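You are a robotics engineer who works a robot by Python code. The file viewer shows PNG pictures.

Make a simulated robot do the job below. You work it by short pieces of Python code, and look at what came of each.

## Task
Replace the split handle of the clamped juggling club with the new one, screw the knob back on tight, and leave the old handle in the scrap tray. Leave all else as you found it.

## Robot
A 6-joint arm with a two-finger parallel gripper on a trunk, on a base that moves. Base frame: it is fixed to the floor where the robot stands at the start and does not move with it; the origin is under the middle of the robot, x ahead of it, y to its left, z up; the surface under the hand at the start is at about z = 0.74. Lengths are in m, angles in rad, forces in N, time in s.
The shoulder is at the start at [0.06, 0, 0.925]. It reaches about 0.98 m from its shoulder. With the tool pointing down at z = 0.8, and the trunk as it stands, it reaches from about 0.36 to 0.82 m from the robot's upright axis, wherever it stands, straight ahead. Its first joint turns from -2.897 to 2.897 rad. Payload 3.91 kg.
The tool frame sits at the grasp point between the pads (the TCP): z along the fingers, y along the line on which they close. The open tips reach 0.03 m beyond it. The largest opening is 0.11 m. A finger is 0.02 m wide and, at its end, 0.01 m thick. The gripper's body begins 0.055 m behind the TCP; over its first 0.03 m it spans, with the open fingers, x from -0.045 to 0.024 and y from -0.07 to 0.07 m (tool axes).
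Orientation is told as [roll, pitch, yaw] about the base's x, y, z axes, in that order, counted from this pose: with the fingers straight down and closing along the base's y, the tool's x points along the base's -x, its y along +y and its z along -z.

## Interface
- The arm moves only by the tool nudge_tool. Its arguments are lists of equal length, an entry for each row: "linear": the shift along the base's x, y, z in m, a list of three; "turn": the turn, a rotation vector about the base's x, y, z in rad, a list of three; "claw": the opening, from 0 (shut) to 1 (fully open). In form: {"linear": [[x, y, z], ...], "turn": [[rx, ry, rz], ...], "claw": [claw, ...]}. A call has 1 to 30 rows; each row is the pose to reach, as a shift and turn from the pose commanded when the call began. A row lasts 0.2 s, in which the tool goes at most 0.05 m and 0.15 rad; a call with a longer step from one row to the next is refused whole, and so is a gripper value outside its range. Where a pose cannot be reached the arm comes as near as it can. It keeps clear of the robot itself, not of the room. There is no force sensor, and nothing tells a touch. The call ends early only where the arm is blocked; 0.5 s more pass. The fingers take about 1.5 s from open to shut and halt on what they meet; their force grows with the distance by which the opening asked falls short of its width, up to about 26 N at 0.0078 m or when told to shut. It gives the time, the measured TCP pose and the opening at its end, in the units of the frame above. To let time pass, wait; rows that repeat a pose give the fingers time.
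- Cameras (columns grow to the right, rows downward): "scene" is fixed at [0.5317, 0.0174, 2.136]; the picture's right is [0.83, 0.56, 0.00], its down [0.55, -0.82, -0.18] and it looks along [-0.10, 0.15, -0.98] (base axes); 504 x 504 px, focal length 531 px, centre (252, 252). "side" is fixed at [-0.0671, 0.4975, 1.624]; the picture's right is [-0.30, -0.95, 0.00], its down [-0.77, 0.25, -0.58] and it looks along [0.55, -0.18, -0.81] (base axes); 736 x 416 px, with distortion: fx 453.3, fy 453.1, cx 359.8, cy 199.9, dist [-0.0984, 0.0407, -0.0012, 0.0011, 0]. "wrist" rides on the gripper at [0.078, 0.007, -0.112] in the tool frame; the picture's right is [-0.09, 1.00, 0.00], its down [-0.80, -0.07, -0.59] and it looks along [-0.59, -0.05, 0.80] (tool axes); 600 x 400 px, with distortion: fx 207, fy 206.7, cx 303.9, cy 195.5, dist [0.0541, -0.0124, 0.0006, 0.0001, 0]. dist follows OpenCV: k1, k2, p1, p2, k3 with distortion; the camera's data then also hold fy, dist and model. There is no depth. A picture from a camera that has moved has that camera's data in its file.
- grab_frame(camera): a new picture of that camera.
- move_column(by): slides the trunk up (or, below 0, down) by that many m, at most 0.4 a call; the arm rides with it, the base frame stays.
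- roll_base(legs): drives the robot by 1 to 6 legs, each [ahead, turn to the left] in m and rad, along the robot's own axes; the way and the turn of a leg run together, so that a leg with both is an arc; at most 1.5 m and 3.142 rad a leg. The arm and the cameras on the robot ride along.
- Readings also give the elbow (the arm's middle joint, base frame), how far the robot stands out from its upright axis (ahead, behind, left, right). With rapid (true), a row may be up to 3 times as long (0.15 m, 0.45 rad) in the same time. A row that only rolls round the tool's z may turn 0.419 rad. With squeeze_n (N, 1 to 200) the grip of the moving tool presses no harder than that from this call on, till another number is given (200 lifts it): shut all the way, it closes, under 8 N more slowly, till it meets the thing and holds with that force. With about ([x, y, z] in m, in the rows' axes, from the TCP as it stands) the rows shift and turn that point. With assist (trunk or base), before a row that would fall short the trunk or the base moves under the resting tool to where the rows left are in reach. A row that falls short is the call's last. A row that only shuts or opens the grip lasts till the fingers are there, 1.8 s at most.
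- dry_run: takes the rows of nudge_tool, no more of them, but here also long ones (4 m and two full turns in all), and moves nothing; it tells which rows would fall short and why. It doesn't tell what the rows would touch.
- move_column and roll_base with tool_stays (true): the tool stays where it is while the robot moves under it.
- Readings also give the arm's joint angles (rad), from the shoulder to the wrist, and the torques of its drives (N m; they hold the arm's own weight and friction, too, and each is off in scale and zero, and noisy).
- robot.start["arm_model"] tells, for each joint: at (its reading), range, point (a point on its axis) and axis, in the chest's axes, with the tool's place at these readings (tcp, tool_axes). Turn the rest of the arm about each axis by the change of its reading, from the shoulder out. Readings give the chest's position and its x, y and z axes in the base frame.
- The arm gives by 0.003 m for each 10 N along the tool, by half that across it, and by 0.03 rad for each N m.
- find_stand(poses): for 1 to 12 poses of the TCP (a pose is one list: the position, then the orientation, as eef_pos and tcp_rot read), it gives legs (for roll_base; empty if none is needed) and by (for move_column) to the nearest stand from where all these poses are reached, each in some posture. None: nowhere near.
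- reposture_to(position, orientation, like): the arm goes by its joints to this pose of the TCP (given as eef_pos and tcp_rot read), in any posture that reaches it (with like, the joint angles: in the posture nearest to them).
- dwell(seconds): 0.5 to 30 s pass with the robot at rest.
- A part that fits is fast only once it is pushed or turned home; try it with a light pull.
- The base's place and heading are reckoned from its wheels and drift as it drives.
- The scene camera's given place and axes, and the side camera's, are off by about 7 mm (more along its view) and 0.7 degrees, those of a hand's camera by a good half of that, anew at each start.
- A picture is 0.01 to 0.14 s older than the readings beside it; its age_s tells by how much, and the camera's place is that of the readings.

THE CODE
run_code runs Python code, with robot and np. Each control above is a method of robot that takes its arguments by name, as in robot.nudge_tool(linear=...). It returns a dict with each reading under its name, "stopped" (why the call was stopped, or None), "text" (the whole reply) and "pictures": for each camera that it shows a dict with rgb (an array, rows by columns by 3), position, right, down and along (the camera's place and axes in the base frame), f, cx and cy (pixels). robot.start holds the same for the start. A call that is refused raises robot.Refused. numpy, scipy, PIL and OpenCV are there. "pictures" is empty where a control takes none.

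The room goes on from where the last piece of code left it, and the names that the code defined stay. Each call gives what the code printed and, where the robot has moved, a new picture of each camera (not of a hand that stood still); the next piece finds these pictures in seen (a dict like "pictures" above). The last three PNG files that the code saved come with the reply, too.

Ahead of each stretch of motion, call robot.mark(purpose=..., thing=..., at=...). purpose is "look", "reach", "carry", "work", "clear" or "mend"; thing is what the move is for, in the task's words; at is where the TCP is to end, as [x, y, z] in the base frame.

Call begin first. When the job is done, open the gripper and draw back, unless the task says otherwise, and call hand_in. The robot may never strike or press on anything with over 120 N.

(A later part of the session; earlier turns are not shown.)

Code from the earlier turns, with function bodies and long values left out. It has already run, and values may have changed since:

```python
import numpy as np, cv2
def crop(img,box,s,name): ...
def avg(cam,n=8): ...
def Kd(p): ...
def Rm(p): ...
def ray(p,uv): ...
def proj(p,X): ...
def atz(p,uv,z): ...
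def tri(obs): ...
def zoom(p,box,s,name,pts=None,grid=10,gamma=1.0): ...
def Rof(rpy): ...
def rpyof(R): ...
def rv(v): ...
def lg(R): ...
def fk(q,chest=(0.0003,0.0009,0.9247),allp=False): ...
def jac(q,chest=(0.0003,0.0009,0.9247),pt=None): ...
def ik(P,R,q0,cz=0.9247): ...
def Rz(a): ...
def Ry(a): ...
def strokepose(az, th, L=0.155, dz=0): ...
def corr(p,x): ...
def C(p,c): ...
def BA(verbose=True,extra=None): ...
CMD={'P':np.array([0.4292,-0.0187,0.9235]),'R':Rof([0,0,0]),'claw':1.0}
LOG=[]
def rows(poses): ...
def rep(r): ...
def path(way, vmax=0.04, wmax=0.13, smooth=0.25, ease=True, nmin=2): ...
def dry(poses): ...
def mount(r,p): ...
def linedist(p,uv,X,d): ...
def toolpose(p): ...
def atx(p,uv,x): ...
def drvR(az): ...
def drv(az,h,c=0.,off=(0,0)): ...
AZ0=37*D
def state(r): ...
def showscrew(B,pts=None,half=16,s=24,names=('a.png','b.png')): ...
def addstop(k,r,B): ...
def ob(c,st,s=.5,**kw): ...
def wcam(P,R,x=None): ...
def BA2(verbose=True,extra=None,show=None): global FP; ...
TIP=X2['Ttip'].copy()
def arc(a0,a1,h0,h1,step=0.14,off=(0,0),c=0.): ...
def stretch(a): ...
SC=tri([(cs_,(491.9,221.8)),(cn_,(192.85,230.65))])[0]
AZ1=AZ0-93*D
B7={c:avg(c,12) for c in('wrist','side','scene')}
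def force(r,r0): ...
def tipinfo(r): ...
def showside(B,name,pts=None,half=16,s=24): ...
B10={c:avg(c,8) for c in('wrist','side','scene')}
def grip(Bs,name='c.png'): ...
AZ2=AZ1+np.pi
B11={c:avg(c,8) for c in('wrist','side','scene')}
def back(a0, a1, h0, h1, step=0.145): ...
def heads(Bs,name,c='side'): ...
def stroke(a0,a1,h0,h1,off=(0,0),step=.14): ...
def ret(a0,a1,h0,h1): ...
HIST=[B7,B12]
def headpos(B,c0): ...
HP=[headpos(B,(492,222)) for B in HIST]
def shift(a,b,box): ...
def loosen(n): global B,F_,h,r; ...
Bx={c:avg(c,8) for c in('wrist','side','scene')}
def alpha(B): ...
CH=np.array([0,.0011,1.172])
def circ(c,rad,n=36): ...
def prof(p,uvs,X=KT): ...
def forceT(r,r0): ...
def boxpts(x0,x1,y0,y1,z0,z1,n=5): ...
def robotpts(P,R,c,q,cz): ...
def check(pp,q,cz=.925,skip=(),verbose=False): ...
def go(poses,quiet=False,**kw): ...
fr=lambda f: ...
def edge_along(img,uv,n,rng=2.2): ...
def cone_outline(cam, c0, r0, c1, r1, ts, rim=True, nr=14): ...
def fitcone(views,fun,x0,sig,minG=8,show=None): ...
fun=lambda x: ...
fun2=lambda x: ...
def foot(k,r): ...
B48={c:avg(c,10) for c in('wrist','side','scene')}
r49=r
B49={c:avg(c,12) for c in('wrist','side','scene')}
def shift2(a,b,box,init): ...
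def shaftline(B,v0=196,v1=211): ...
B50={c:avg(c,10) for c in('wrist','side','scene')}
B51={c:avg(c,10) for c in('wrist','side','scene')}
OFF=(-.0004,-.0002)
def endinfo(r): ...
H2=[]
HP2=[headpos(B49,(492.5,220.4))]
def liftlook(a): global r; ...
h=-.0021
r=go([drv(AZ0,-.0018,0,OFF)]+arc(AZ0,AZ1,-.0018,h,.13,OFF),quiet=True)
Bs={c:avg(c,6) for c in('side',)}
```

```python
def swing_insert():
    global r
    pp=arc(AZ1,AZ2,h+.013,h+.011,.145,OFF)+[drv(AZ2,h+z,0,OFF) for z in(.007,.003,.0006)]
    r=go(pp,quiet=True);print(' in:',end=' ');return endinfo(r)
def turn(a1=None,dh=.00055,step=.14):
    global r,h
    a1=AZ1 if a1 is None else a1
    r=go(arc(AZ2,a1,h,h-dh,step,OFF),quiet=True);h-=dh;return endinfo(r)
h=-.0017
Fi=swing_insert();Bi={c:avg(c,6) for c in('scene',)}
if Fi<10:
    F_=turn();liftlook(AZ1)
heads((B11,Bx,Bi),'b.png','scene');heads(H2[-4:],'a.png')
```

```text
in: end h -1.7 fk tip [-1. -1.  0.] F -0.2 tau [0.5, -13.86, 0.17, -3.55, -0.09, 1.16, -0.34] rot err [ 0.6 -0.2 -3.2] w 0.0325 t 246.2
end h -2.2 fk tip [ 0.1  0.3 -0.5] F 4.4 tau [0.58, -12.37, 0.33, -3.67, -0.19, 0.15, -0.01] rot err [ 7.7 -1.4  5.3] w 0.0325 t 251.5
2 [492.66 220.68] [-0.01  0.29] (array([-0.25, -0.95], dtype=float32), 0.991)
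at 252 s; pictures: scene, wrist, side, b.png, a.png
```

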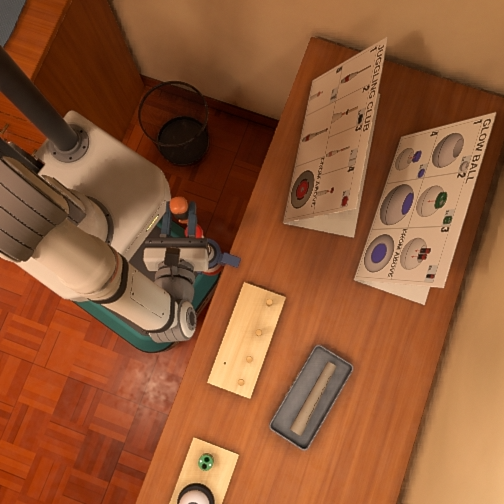

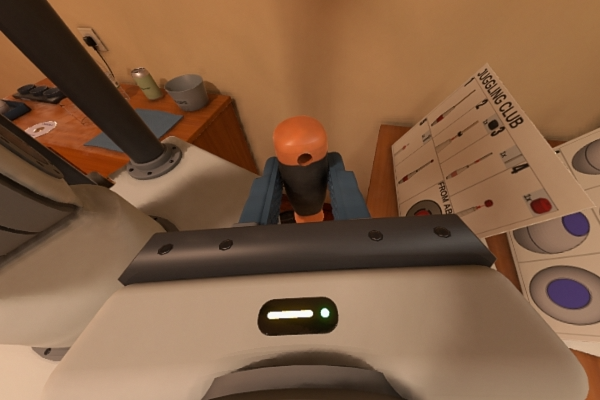

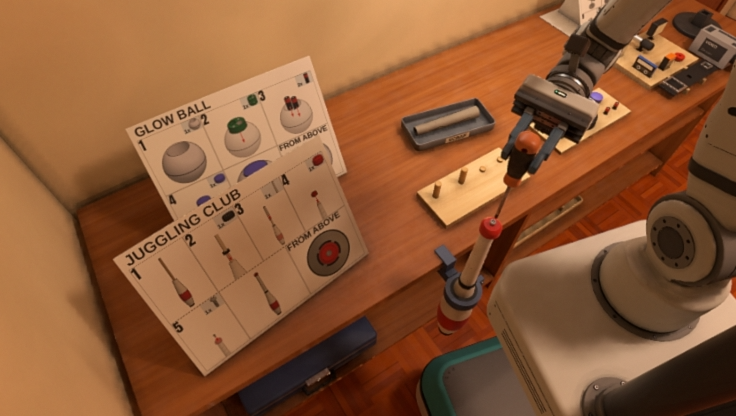

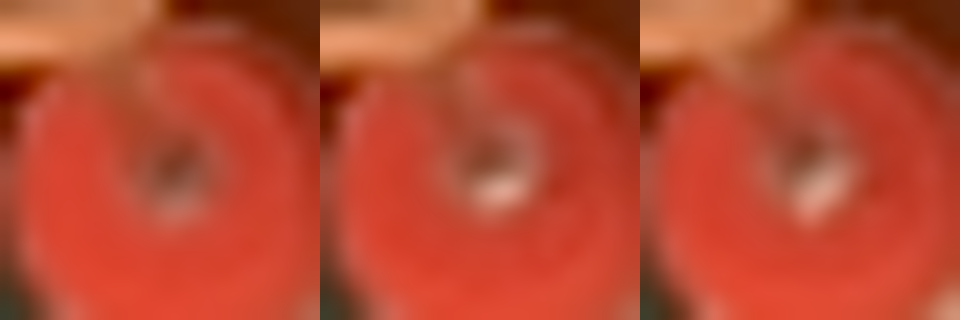

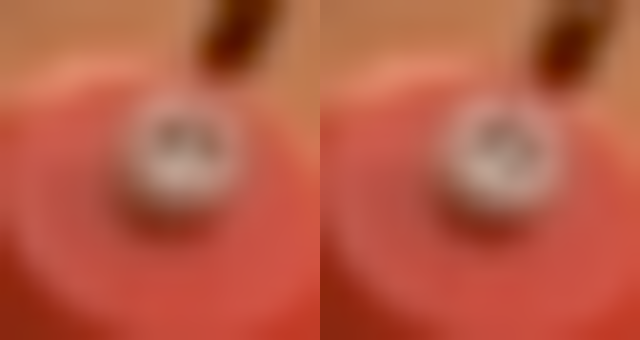

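```python
OFF=(0,.0001)
def cycle(a1=None,dh=.00055,step=.14):
    global r,h
    a1=AZ1 if a1 is None else a1
    pp=arc(AZ1,AZ2,h+.013,h+.011,.145,OFF)+[drv(AZ2,h+z,0,OFF) for z in(.006,.002,0)]
    r=go(pp,quiet=True);Fi=(1.12-r['joint torques'][5])/.22;print('in F %.1f'%Fi,end='  ')
    if Fi>13: print('high load');return None
    return turn(a1,dh,step)
def tighten(n):
    global h,F_
    for i in range(n):
        h-=np.clip((7-F_)/6000,-.0004,.0005)
        F_=cycle()
        if F_ is None: return
        liftlook(AZ1)
        if not 2.5<F_<12 or HP2[-1][1]-HP2[-2][1]<-.03: print('check');return
tighten(3)
heads(H2[-4:],'a.png')
```

```text
in F 4.2  end h -3.2 fk tip [ 0.1  0.8 -0.8] F 8.0 tau [-0.27, -11.24, 0.34, -3.27, -0.48, -0.64, 0.17] rot err [ 8.6 -4.1 -1.3] w 0.0325 t 263.5
3 [492.61 220.74] [-0.05  0.06] (array([-0.25, -1.27], dtype=float32), 0.972)
in F 8.6  end h -3.6 fk tip [-0.3  1.7 -1.6] F 8.0 tau [0.08, -11.08, 0.19, -3.4, -0.49, -0.64, 0.12] rot err [11.7 -4.1  2.1] w 0.0325 t 275.5
4 [492.59 221.  ] [-0.02  0.26] (array([-0.19, -1.66], dtype=float32), 0.989)
in F 5.9  end h -4.0 fk tip [ 0.2  1.9 -2. ] F 8.6 tau [0.75, -12.06, 0.25, -3.04, -0.35, -0.77, 0.02] rot err [ 9.6 -0.2  0.8] w 0.0327 t 287.7
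5 [492.44 221.08] [-0.15  0.08] (array([-0.22, -1.76], dtype=float32), 0.986)
at 289 s; pictures: scene, wrist, side, a.png
```

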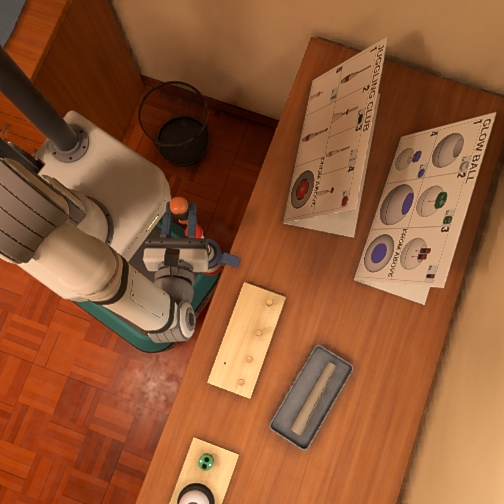

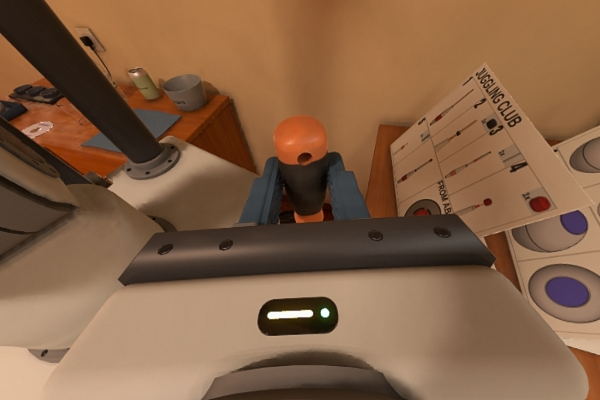

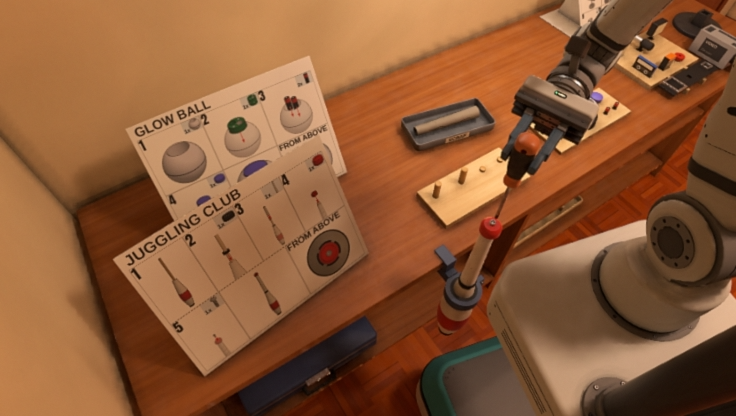

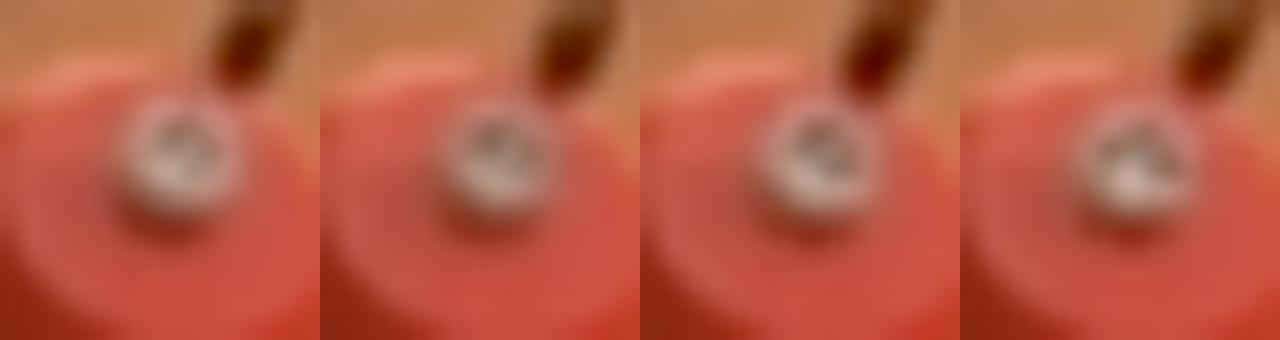

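```python
OFF=(.0002,.0007)
tighten(4)
heads(H2[-4:],'a.png');heads(HIST[5:1:-1],'b.png');grip((B7,H2[-1]))
```

```text
in F 16.4  high load
at 294 s; pictures: scene, wrist, side, a.png, b.png, c.png
```

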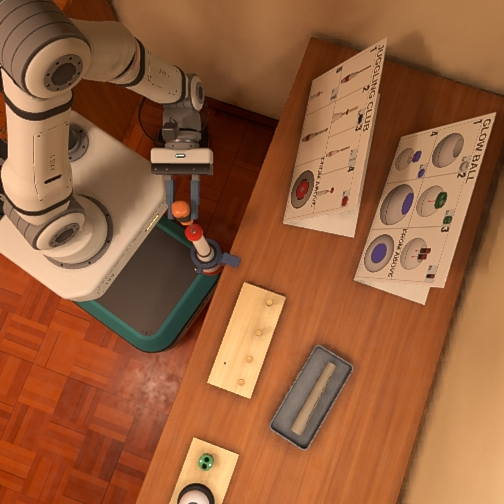

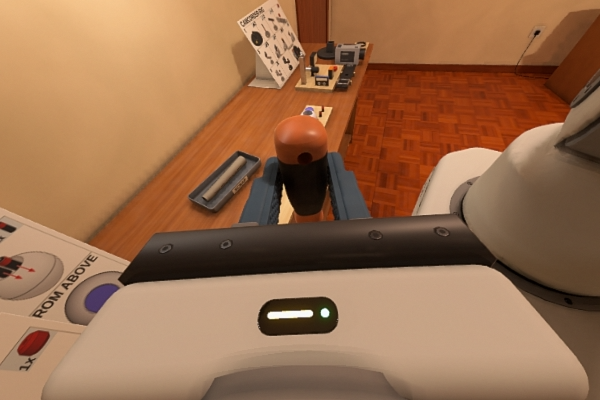

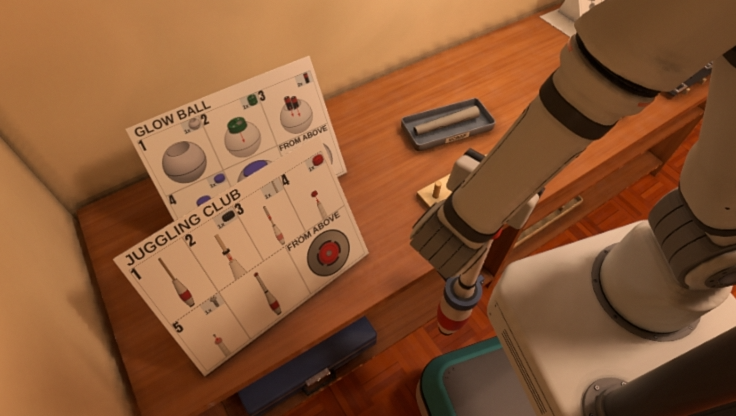

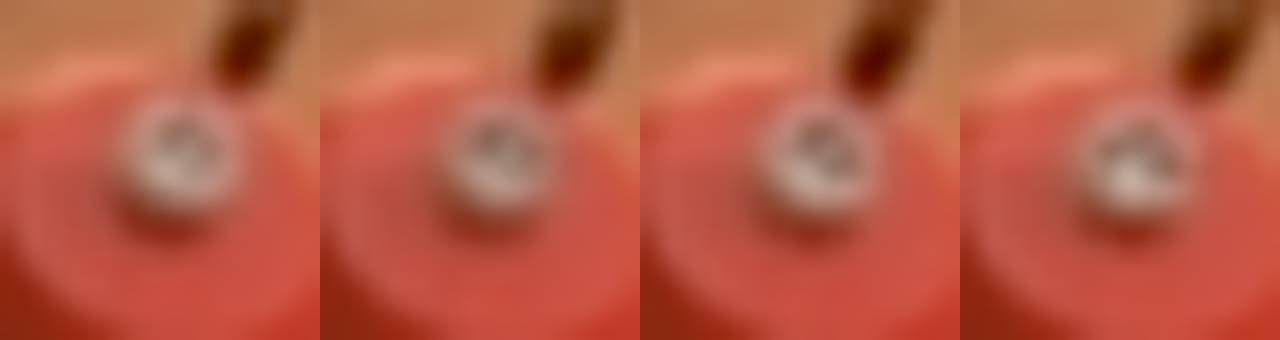

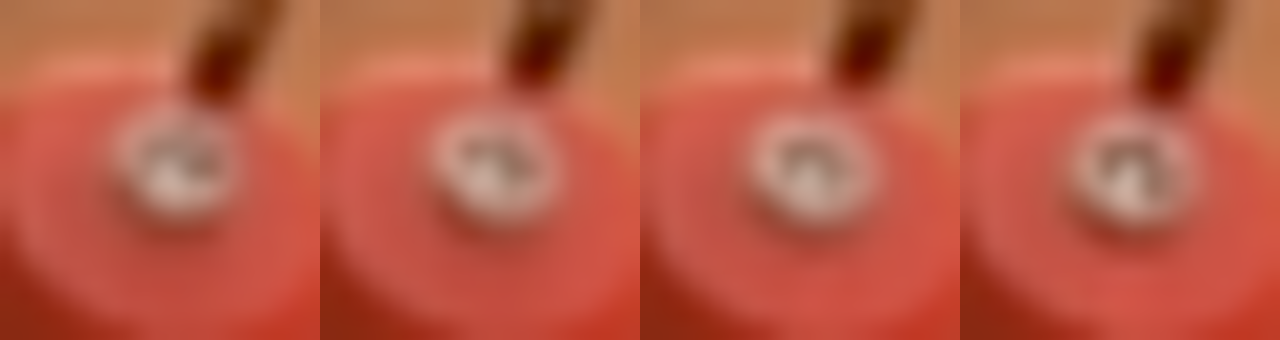

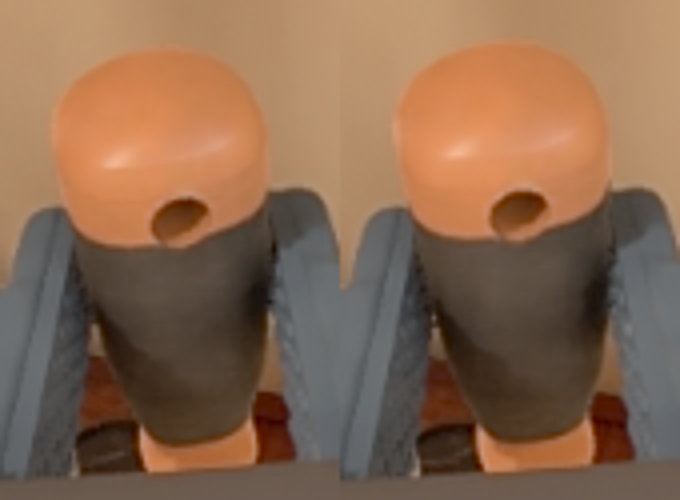

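```python
Bm={c:avg(c,12) for c in('scene','wrist')};endinfo(r)
im=np.hstack([Bq['scene']['rgb'][196:242,168:204] for Bq in(B11,Bx,Bi,Bm)]);zoom(im,(0,0,144,46),10,'a.png',gamma=.7,grid=0)
heads((B11,Bx,Bi,Bm),'b.png','scene')
for c,rr in LOG[-17:]:
    P1,R1=fk(rr['joint angles'],CH+[0,0,.0018]);az=np.degrees(np.arctan2(-c['R'][1,2],-c['R'][0,2]))
    print(rr['time'],round(az),'cmd',((c['P']+c['R']@TIP-SC)*1000).round(1),'fk',((P1+R1@TIP-SC)*1000).round(1),'rot',(lg(R1@c['R'].T)*1000).round(1),rr['joint torques'][4:])
for Bq in (B7,HIST[3],HIST[6],HIST[10],*H2): print(shaftline(Bq,203,213).mean().round(2),end=' ')
```

```text
end h -3.7 fk tip [0.2 1.  0.4] F 16.4 tau [0.92, -9.06, 0.11, -2.51, 0.8, -2.48, -0.16] rot err [-2.8 -6.9  4.2] w 0.0327 t 294.1
235.5 37 cmd [-0.8 -0.5  1.5] fk [ 0.2 -0.3  2.1] rot [ 3.8 -2.9 -1.2] [-0.04, 1.23, -0.18]
236.1 37 cmd [-0.8 -0.5 -0.8] fk [-1.3 -1.  -0.1] rot [ 2.4  2.3 -0.7] [-0.1, 0.73, -0.03]
239.8 -56 cmd [-0.4 -0.2 -2.1] fk [-0.5  1.  -0. ] rot [10.2 -1.1  0. ] [-0.22, -0.75, -0.14]
240.7 -56 cmd [-0.4 -0.2 10.9] fk [ 0.4 -1.4 11. ] rot [-3.9 -7.6 -1. ] [0.45, 1.19, -0.18]
246.2 124 cmd [-0.4 -0.2 -1.1] fk [-1. -1.  0.] rot [ 0.6 -0.2 -3.2] [-0.09, 1.16, -0.34]
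251.5 -56 cmd [-0.4 -0.2 -2.3] fk [ 0.1  0.3 -0.5] rot [ 7.7 -1.4  5.3] [-0.19, 0.15, -0.01]
252.4 -56 cmd [-0.4 -0.2 10.8] fk [-0.7 -1.2 11.3] rot [-2.3  1.7  4.3] [0.46, 1.21, -0.17]
258.1 124 cmd [ 0.   0.1 -2.7] fk [-0.3 -0.8 -0.7] rot [-1.   0.2  1. ] [0.04, 0.2, -0.19]
263.5 -56 cmd [ 0.   0.1 -3.2] fk [ 0.1  0.8 -0.8] rot [ 8.6 -4.1 -1.3] [-0.48, -0.64, 0.17]
264.5 -56 cmd [0.  0.1 9.8] fk [-0.6 -0.7 10.4] rot [-3.9 -2.  -1.4] [0.36, 1.21, -0.06]
270.2 124 cmd [ 0.   0.1 -3.1] fk [-0.1 -1.1 -1.3] rot [-5.6 -0.   0.5] [0.12, -0.77, -0.09]
275.5 -56 cmd [ 0.   0.1 -3.6] fk [-0.3  1.7 -1.6] rot [11.7 -4.1  2.1] [-0.49, -0.64, 0.12]
276.4 -56 cmd [0.  0.1 9.4] fk [-0.4 -0.2  9.6] rot [-1.7 -3.6  0.7] [0.38, 1.24, -0.18]
282.4 124 cmd [ 0.   0.1 -3.4] fk [-0.4 -1.4 -1.6] rot [-2.5 -1.3 -2. ] [0.05, -0.18, -0.16]
287.7 -56 cmd [ 0.   0.1 -4. ] fk [ 0.2  1.9 -2. ] rot [ 9.6 -0.2  0.8] [-0.35, -0.77, 0.02]
288.6 -56 cmd [0.  0.1 9. ] fk [-0.5 -1.4  9.4] rot [-1.1  1.8 -2.2] [0.44, 1.22, -0.13]
294.1 124 cmd [ 0.2  0.7 -3.7] fk [0.2 1.  0.4] rot [-2.8 -6.9  4.2] [0.8, -2.48, -0.16]
0.11 0.41 0.43 0.22 0.51 1.46 1.46 1.02 1.61
at 294 s; pictures: a.png, b.png
```

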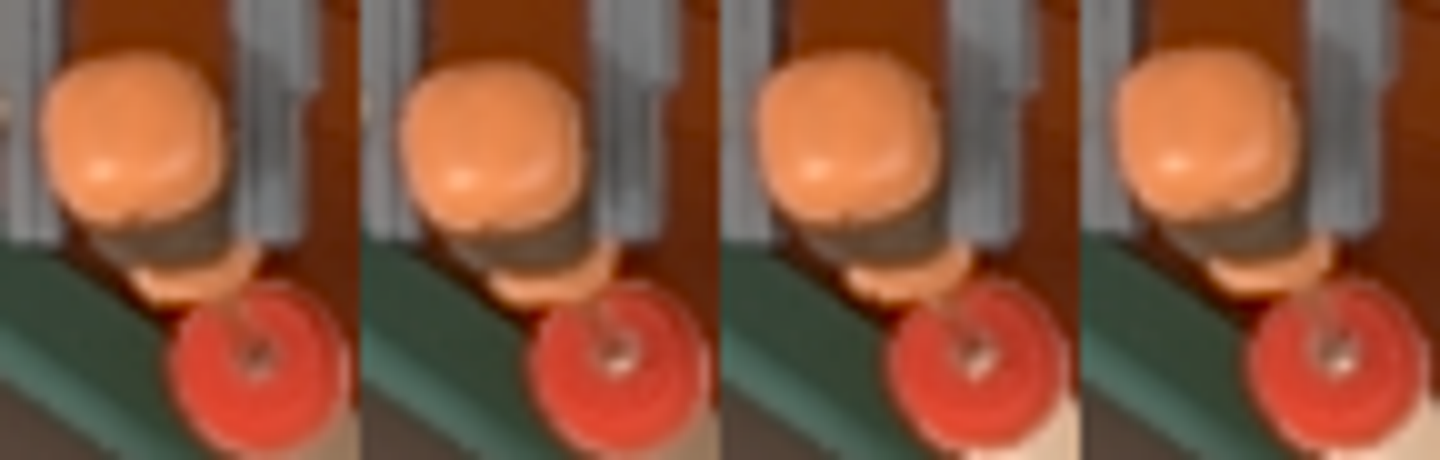

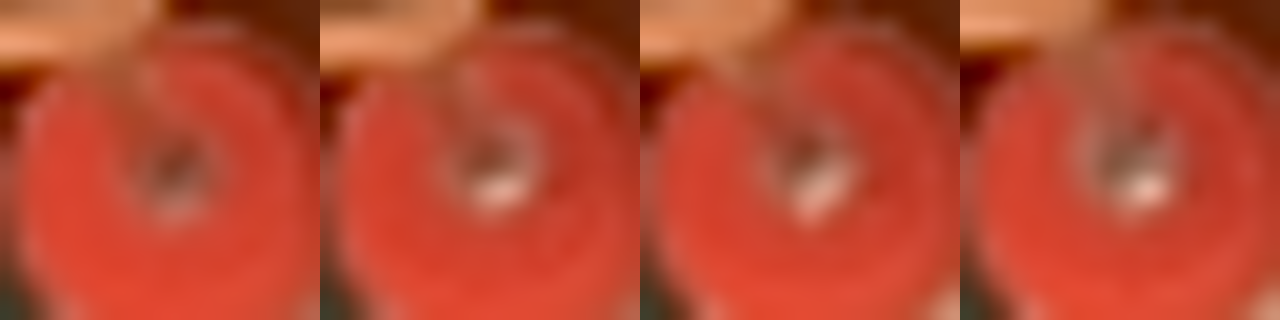

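```python
TIP=TIP+drvR(AZ2).T@np.array([.0002,.0014,0]);OFF=(.0001,.0008);print(TIP)
robot.mark(purpose='mend',thing='screwdriver tip into the recess',at=list(map(float,drv(AZ2,h,0,OFF)[0])))
r=go([drv(AZ2,h+z,0,OFF) for z in(.0065,.005,.002,0)],quiet=True);Fi=endinfo(r)
robot.mark(purpose='work',thing='knob screw (screw in tight)',at=list(map(float,drv(AZ1,-.007)[0])))
if Fi<11:
    F_=turn();liftlook(AZ1);print(shaftline(H2[-1],203,213).mean())
heads(H2[-4:],'a.png');grip((B7,H2[-2],H2[-1]))
```

```text
[-0.1585 -0.0002  0.0595]
end h -3.7 fk tip [ 0.4  0.1 -2. ] F 3.8 tau [0.95, -13.23, 0.08, -4.19, -0.38, 0.29, -0.1] rot err [-3.1 -1.2  2.3] w 0.0327 t 295.1
end h -4.3 fk tip [-1.2  1.  -2.3] F 4.9 tau [0.79, -13.03, 0.34, -3.38, -0.03, 0.05, -0.07] rot err [ 6.2 -0.4  4.5] w 0.0327 t 300.6
6 [492.46 221.16] [0.02 0.08] (array([-0.31, -2.28], dtype=float32), 0.957)
0.18456468932207032
at 302 s; pictures: scene, wrist, side, a.png, c.png
```

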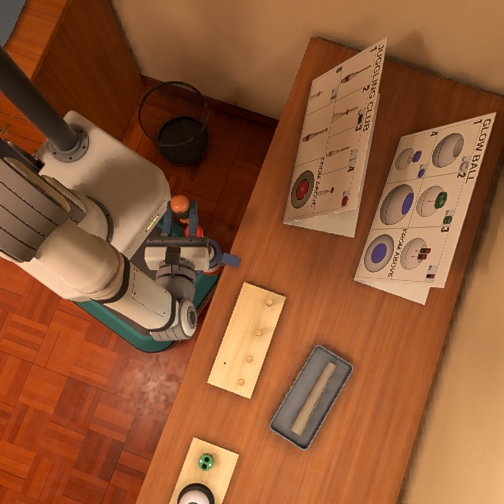

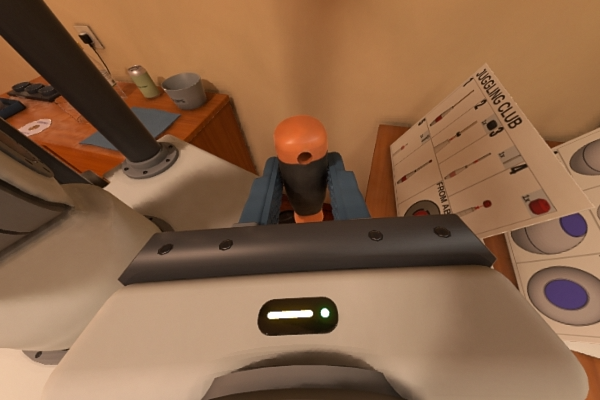

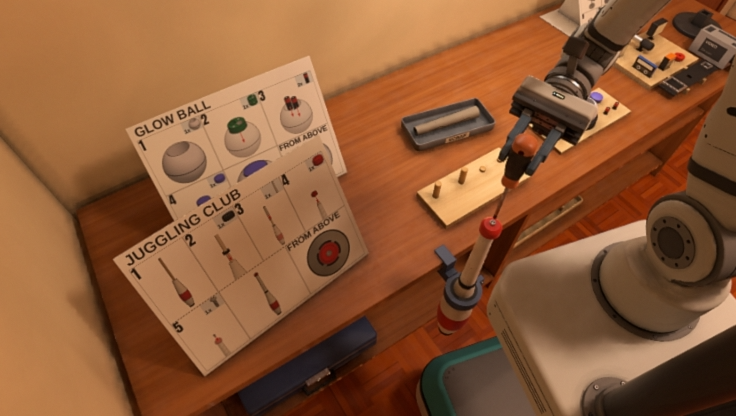

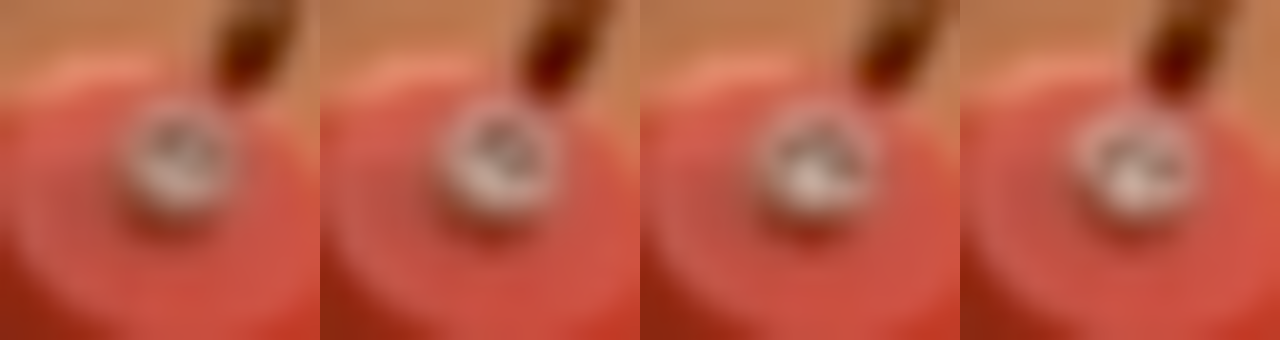

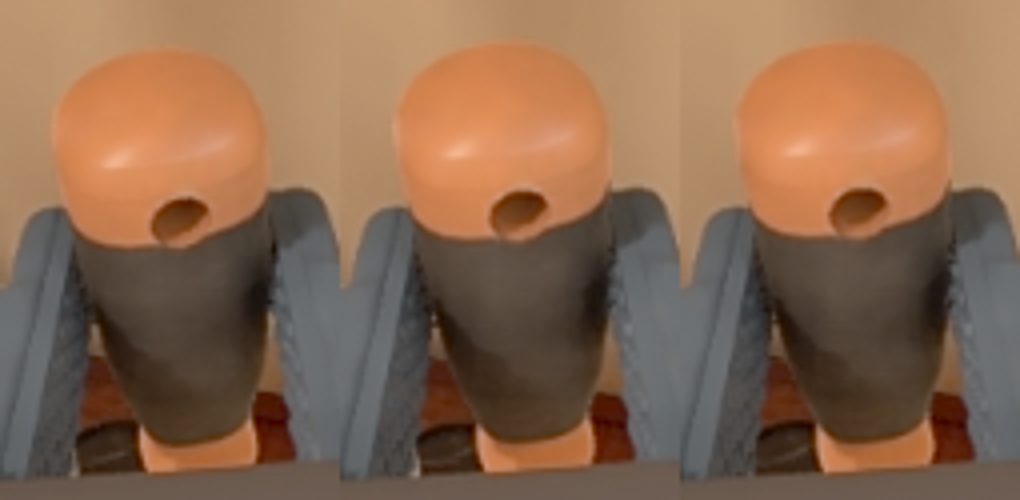

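```python
tighten(3)
heads(H2[-4:],'a.png');grip((B7,H2[-1]))
```

```text
in F 6.3  end h -5.2 fk tip [-0.7  1.7 -2.9] F 12.6 tau [0.24, -11.31, 0.31, -2.86, -0.78, -1.66, 0.09] rot err [13.1  3.6  5. ] w 0.0327 t 312.6
7 [492.37 221.4 ] [-0.09  0.23] (array([-0.41, -2.55], dtype=float32), 0.972)
check
at 313 s; pictures: scene, wrist, side, a.png, c.png
```

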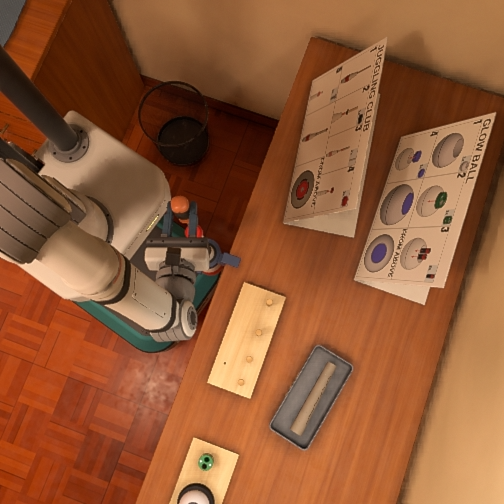

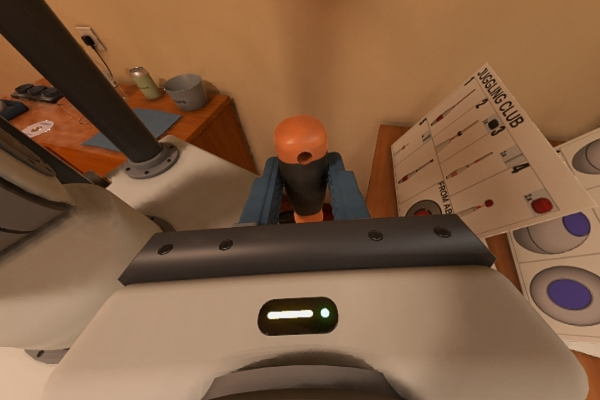

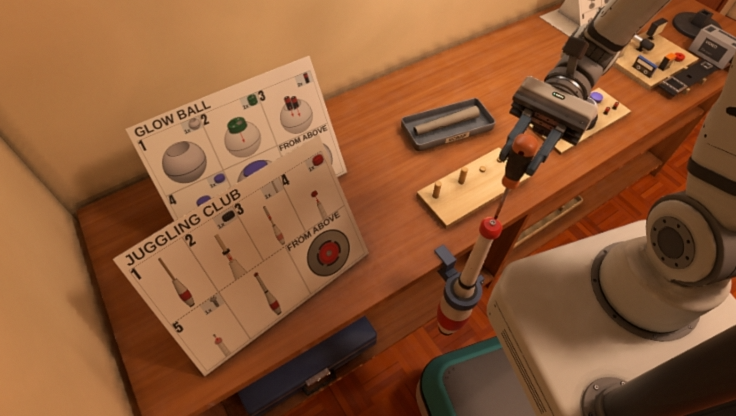

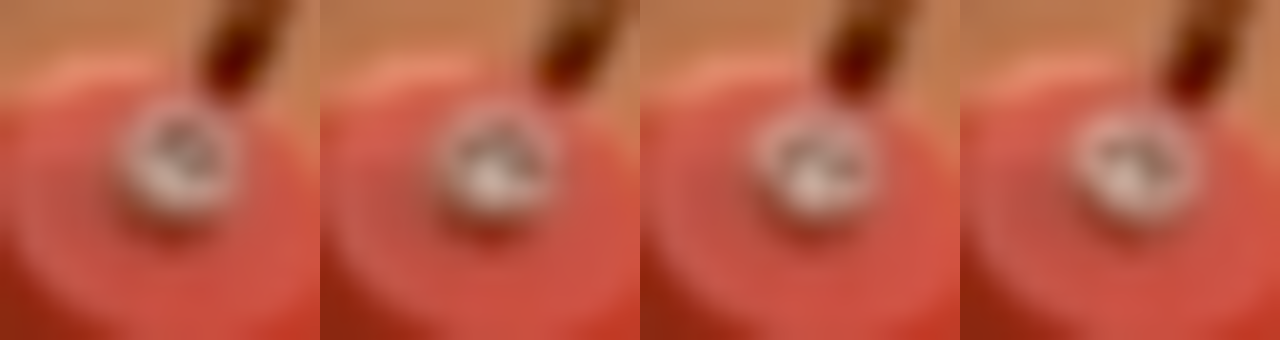

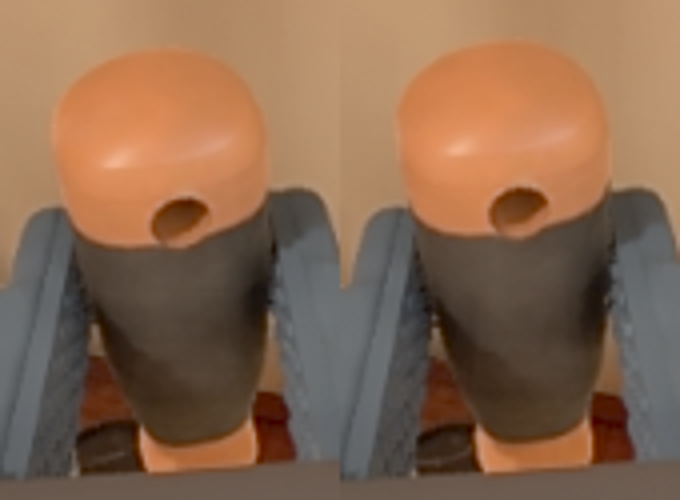

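```python
tighten(2)
heads(H2[-4:],'a.png');heads(HIST[3::-1],'b.png');grip((B7,H2[-1]))
```

```text
in F 7.5  end h -5.3 fk tip [-0.5  3.  -3.2] F 12.5 tau [0.36, -11.54, 0.25, -3.26, -0.42, -1.63, -0.17] rot err [12.7  0.9 -0.2] w 0.0323 t 324.5
8 [492.34 221.84] [-0.03  0.44] (array([-0.51, -2.82], dtype=float32), 0.987)
check
at 325 s; pictures: scene, wrist, side, a.png, b.png, c.png
```

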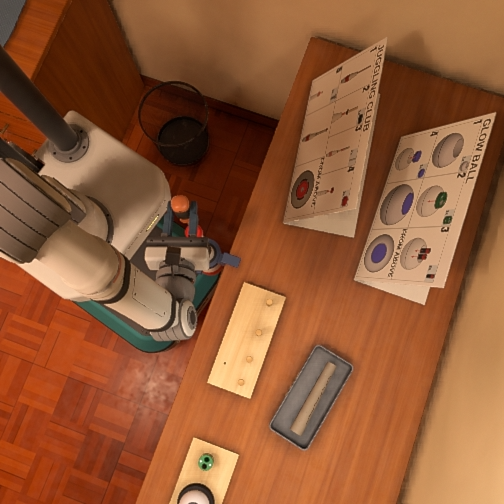

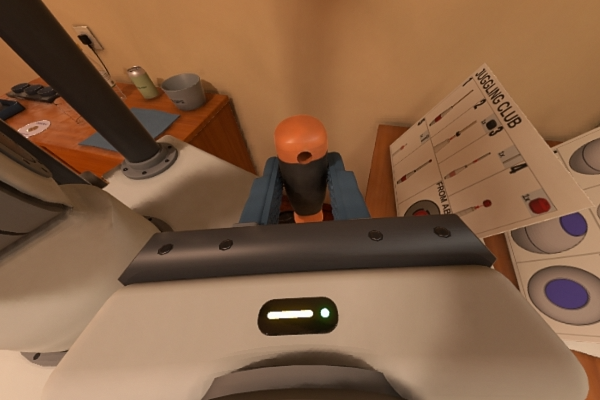

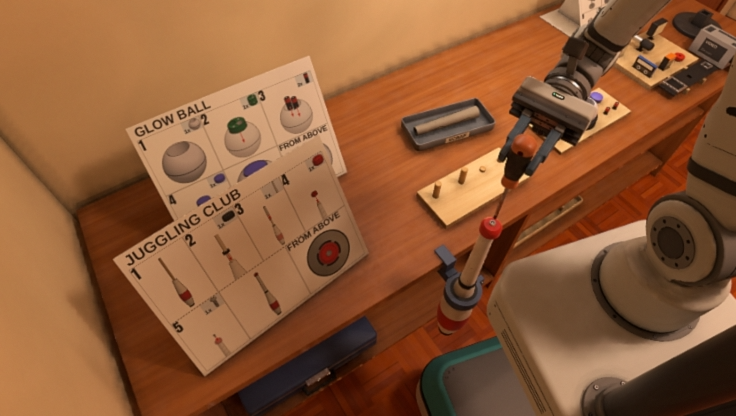

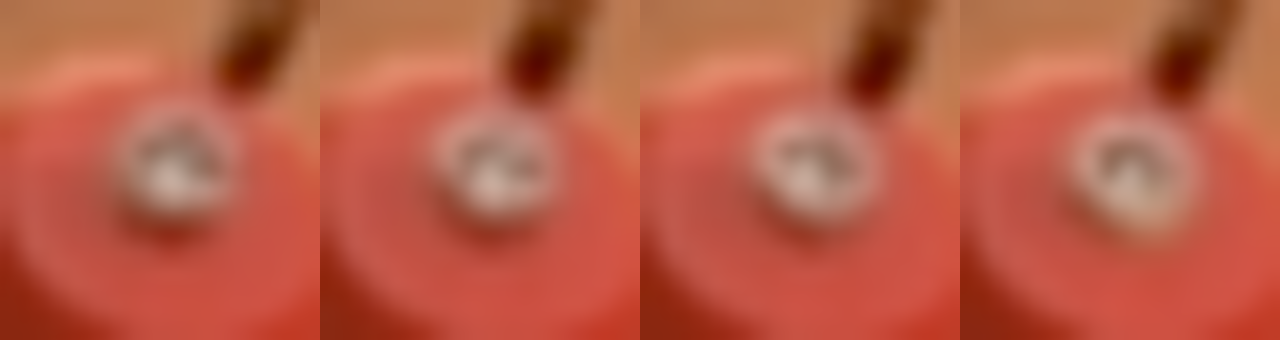

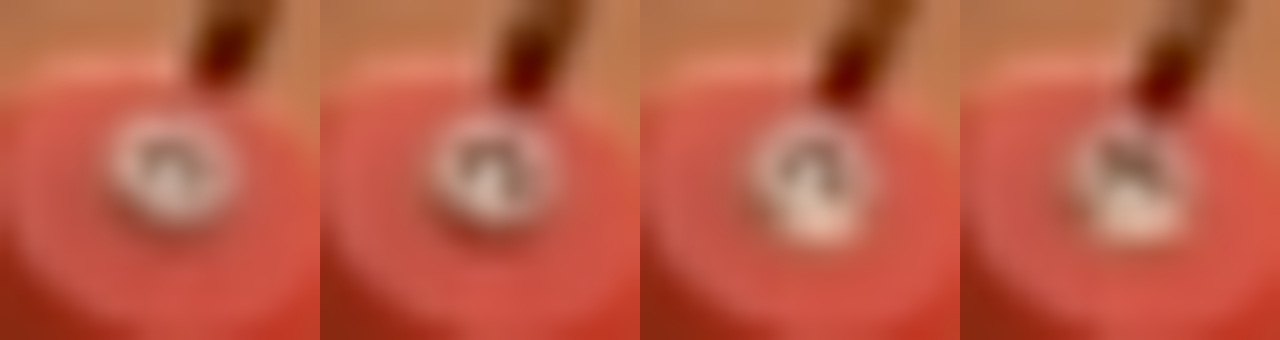

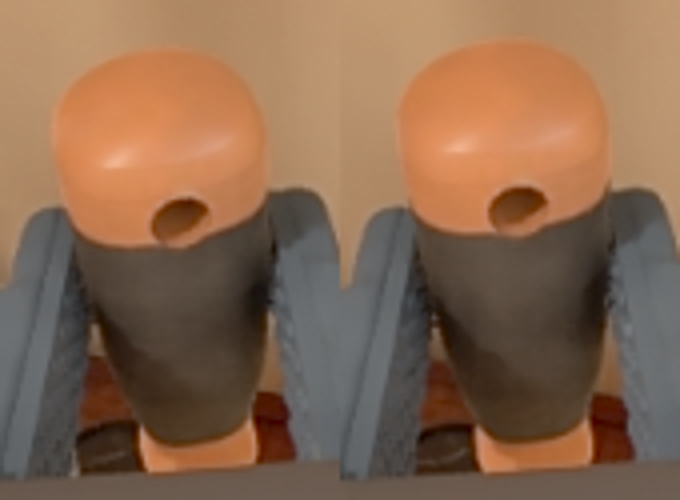

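```python
tighten(1)
heads(H2[-4:],'a.png');heads(HIST[3::-1],'b.png');grip((B7,H2[-1]))
print(shaftline(H2[-1],203,213).mean())
```

```text
in F 7.2  end h -5.5 fk tip [-0.5  2.1 -3.6] F 9.0 tau [0.91, -12.21, 0.12, -2.66, -0.49, -0.85, 0.08] rot err [10.1 -1.3  2.2] w 0.0323 t 336.5
9 [492.25 221.73] [-0.09 -0.1 ] (array([-0.76, -2.71], dtype=float32), 0.984)
check
1.1334135761319204
at 337 s; pictures: scene, wrist, side, a.png, b.png, c.png
```

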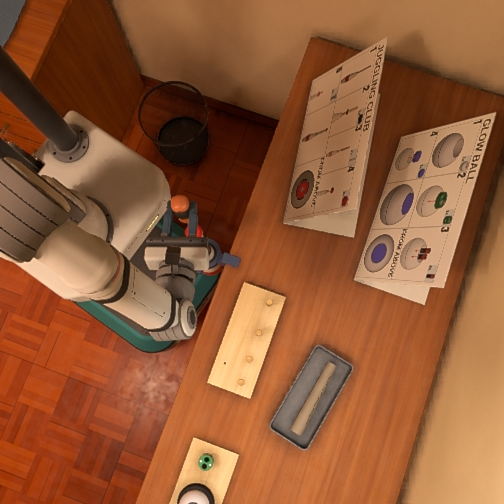

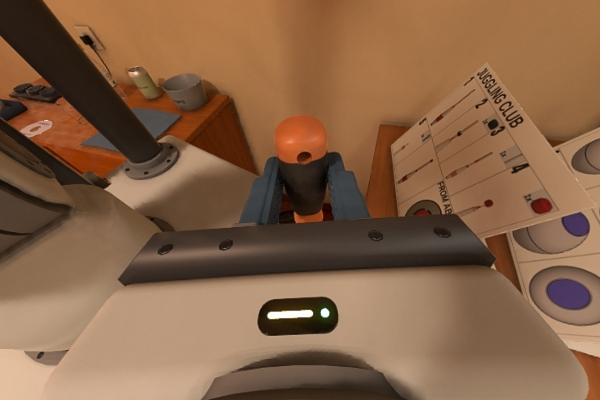

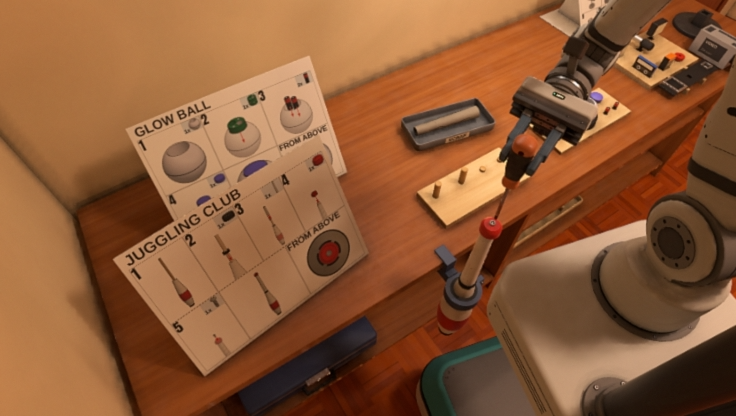

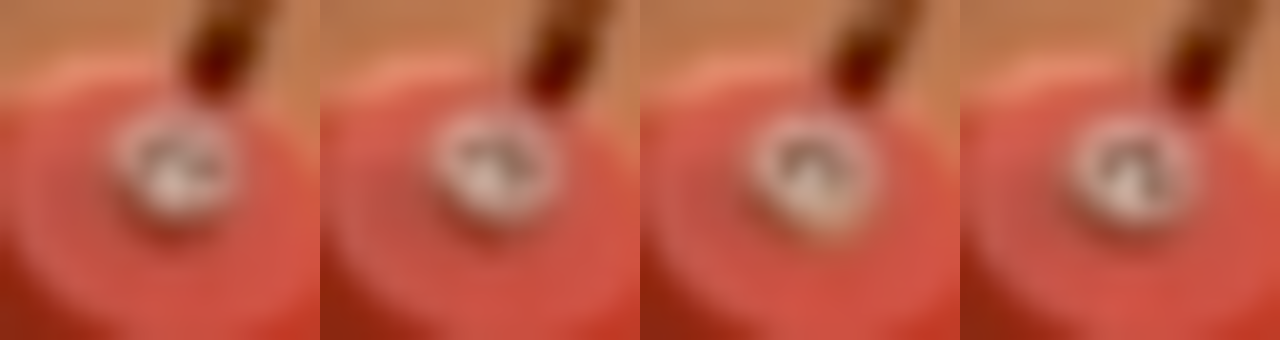

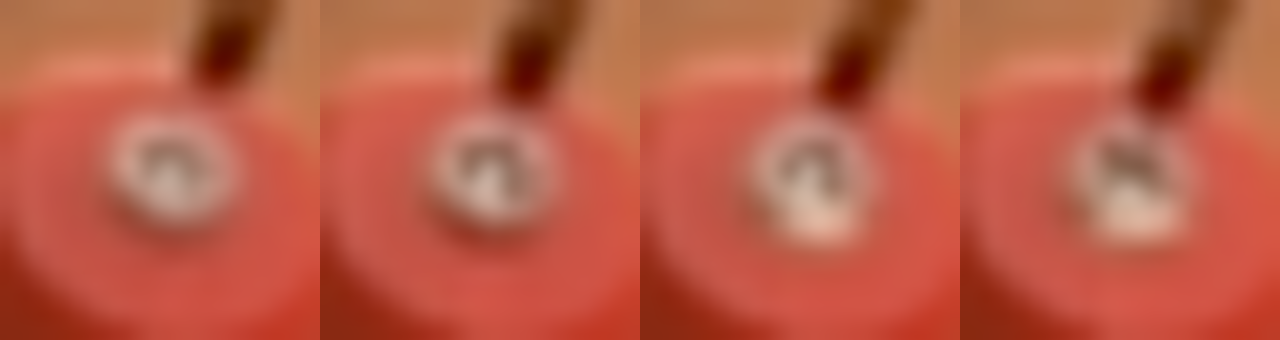

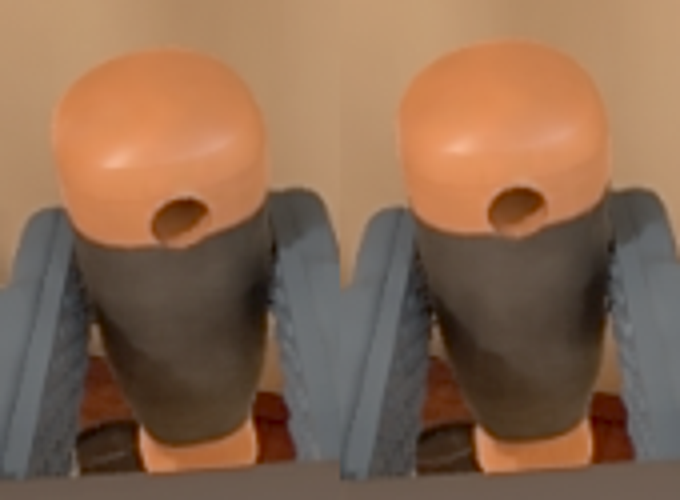

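```python
import inspect
robot.mark(purpose="work",thing="knob screw (screw in tight)",at=[float(x) for x in drv(AZ1,h)[0]])
tighten(1)
heads([H2[-2],H2[-1],HIST[2],HIST[1],HIST[0]],'a.png')
heads([H2[-2],H2[-1],HIST[2],HIST[1],HIST[0]],'b.png','wrist')
grip([B7,H2[-2],H2[-1]])
```

```text
in F 16.7  high load
at 343 s; pictures: scene, wrist, side, a.png, b.png, c.png
```

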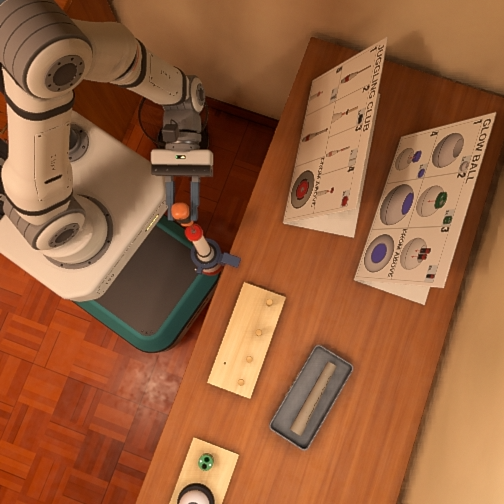

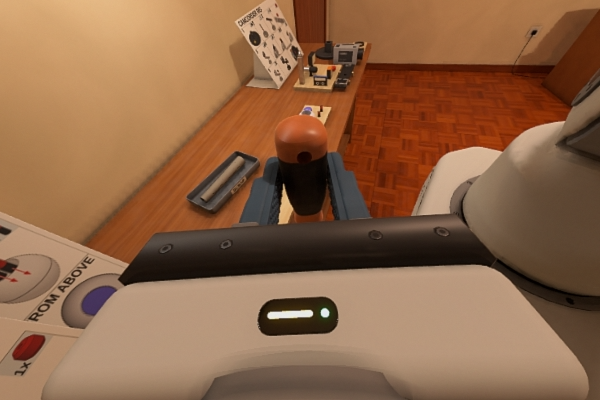

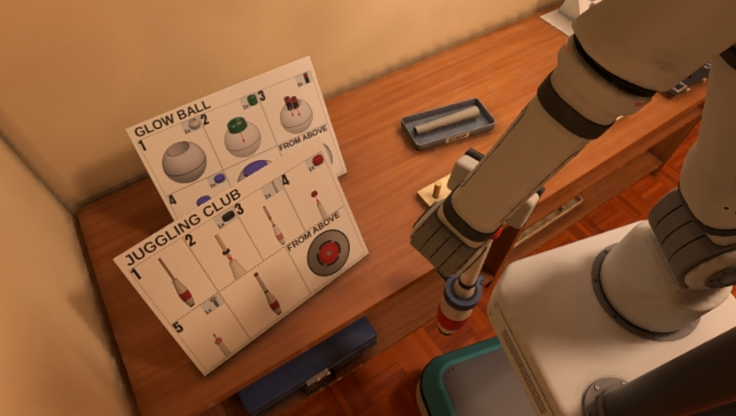

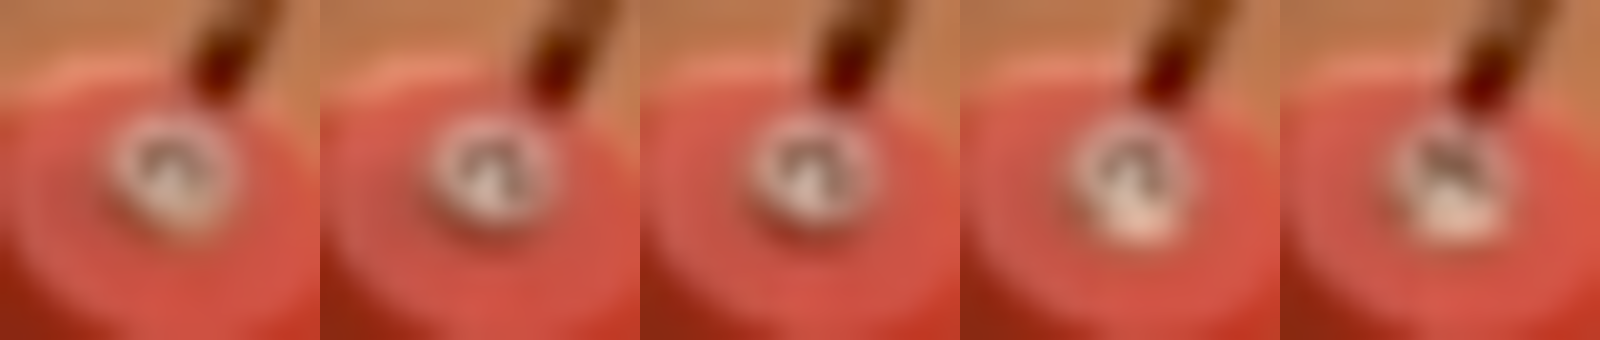

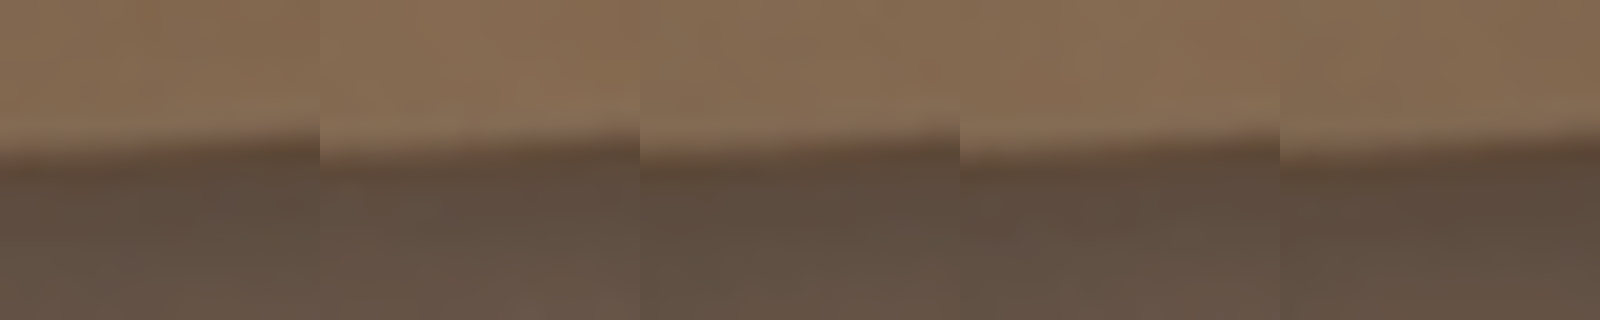

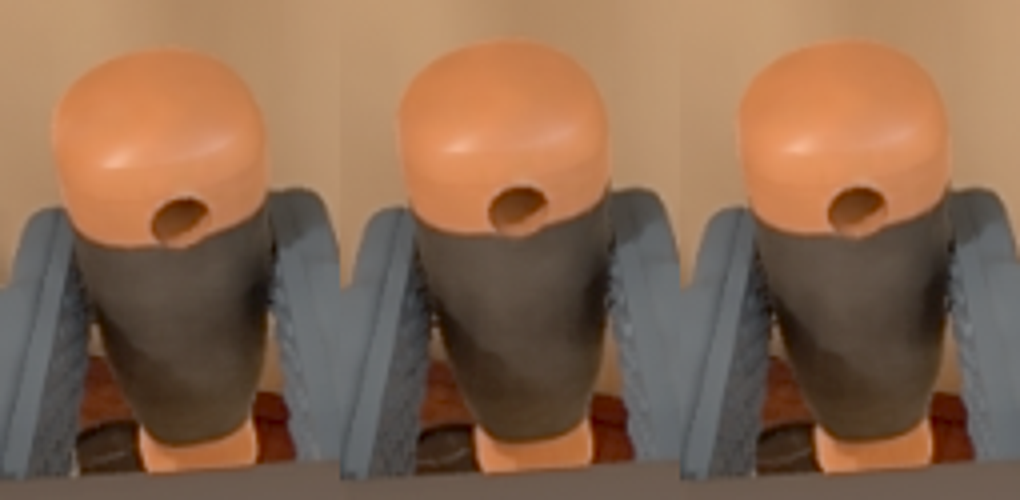

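```python
endinfo(r)
Bn={c:avg(c,10) for c in('wrist','side','scene')}
print(shift(B7['wrist']['rgb'],Bn['wrist']['rgb'],(288,148,320,174)))
grip([B7,H2[-1],Bn])
zoom(Bn['side']['rgb'],(450,180,540,280),9,'a.png',gamma=.7,grid=0)
zoom(Bn['scene']['rgb'],(160,185,240,285),9,'b.png',gamma=.7,grid=0)
print(h,CMD)
```

```text
end h -5.2 fk tip [ 1.1  0.7 -1.3] F 16.7 tau [0.03, -9.55, 0.15, -3.23, 0.87, -2.56, -0.16] rot err [-1.8 -5.6 -2.4] w 0.0323 t 343.0
(array([-0.8 , -2.72], dtype=float32), 0.93)
-0.005163636363636363 {'P': array([0.2538, 0.1625, 1.1407]), 'R': array([[ 0.1591, -0.8286,  0.5368],
       [-0.2306, -0.5599, -0.7958],
       [ 0.96  ,  0.0028, -0.2801]]), 'claw': 0}
at 343 s; pictures: c.png, a.png, b.png
```

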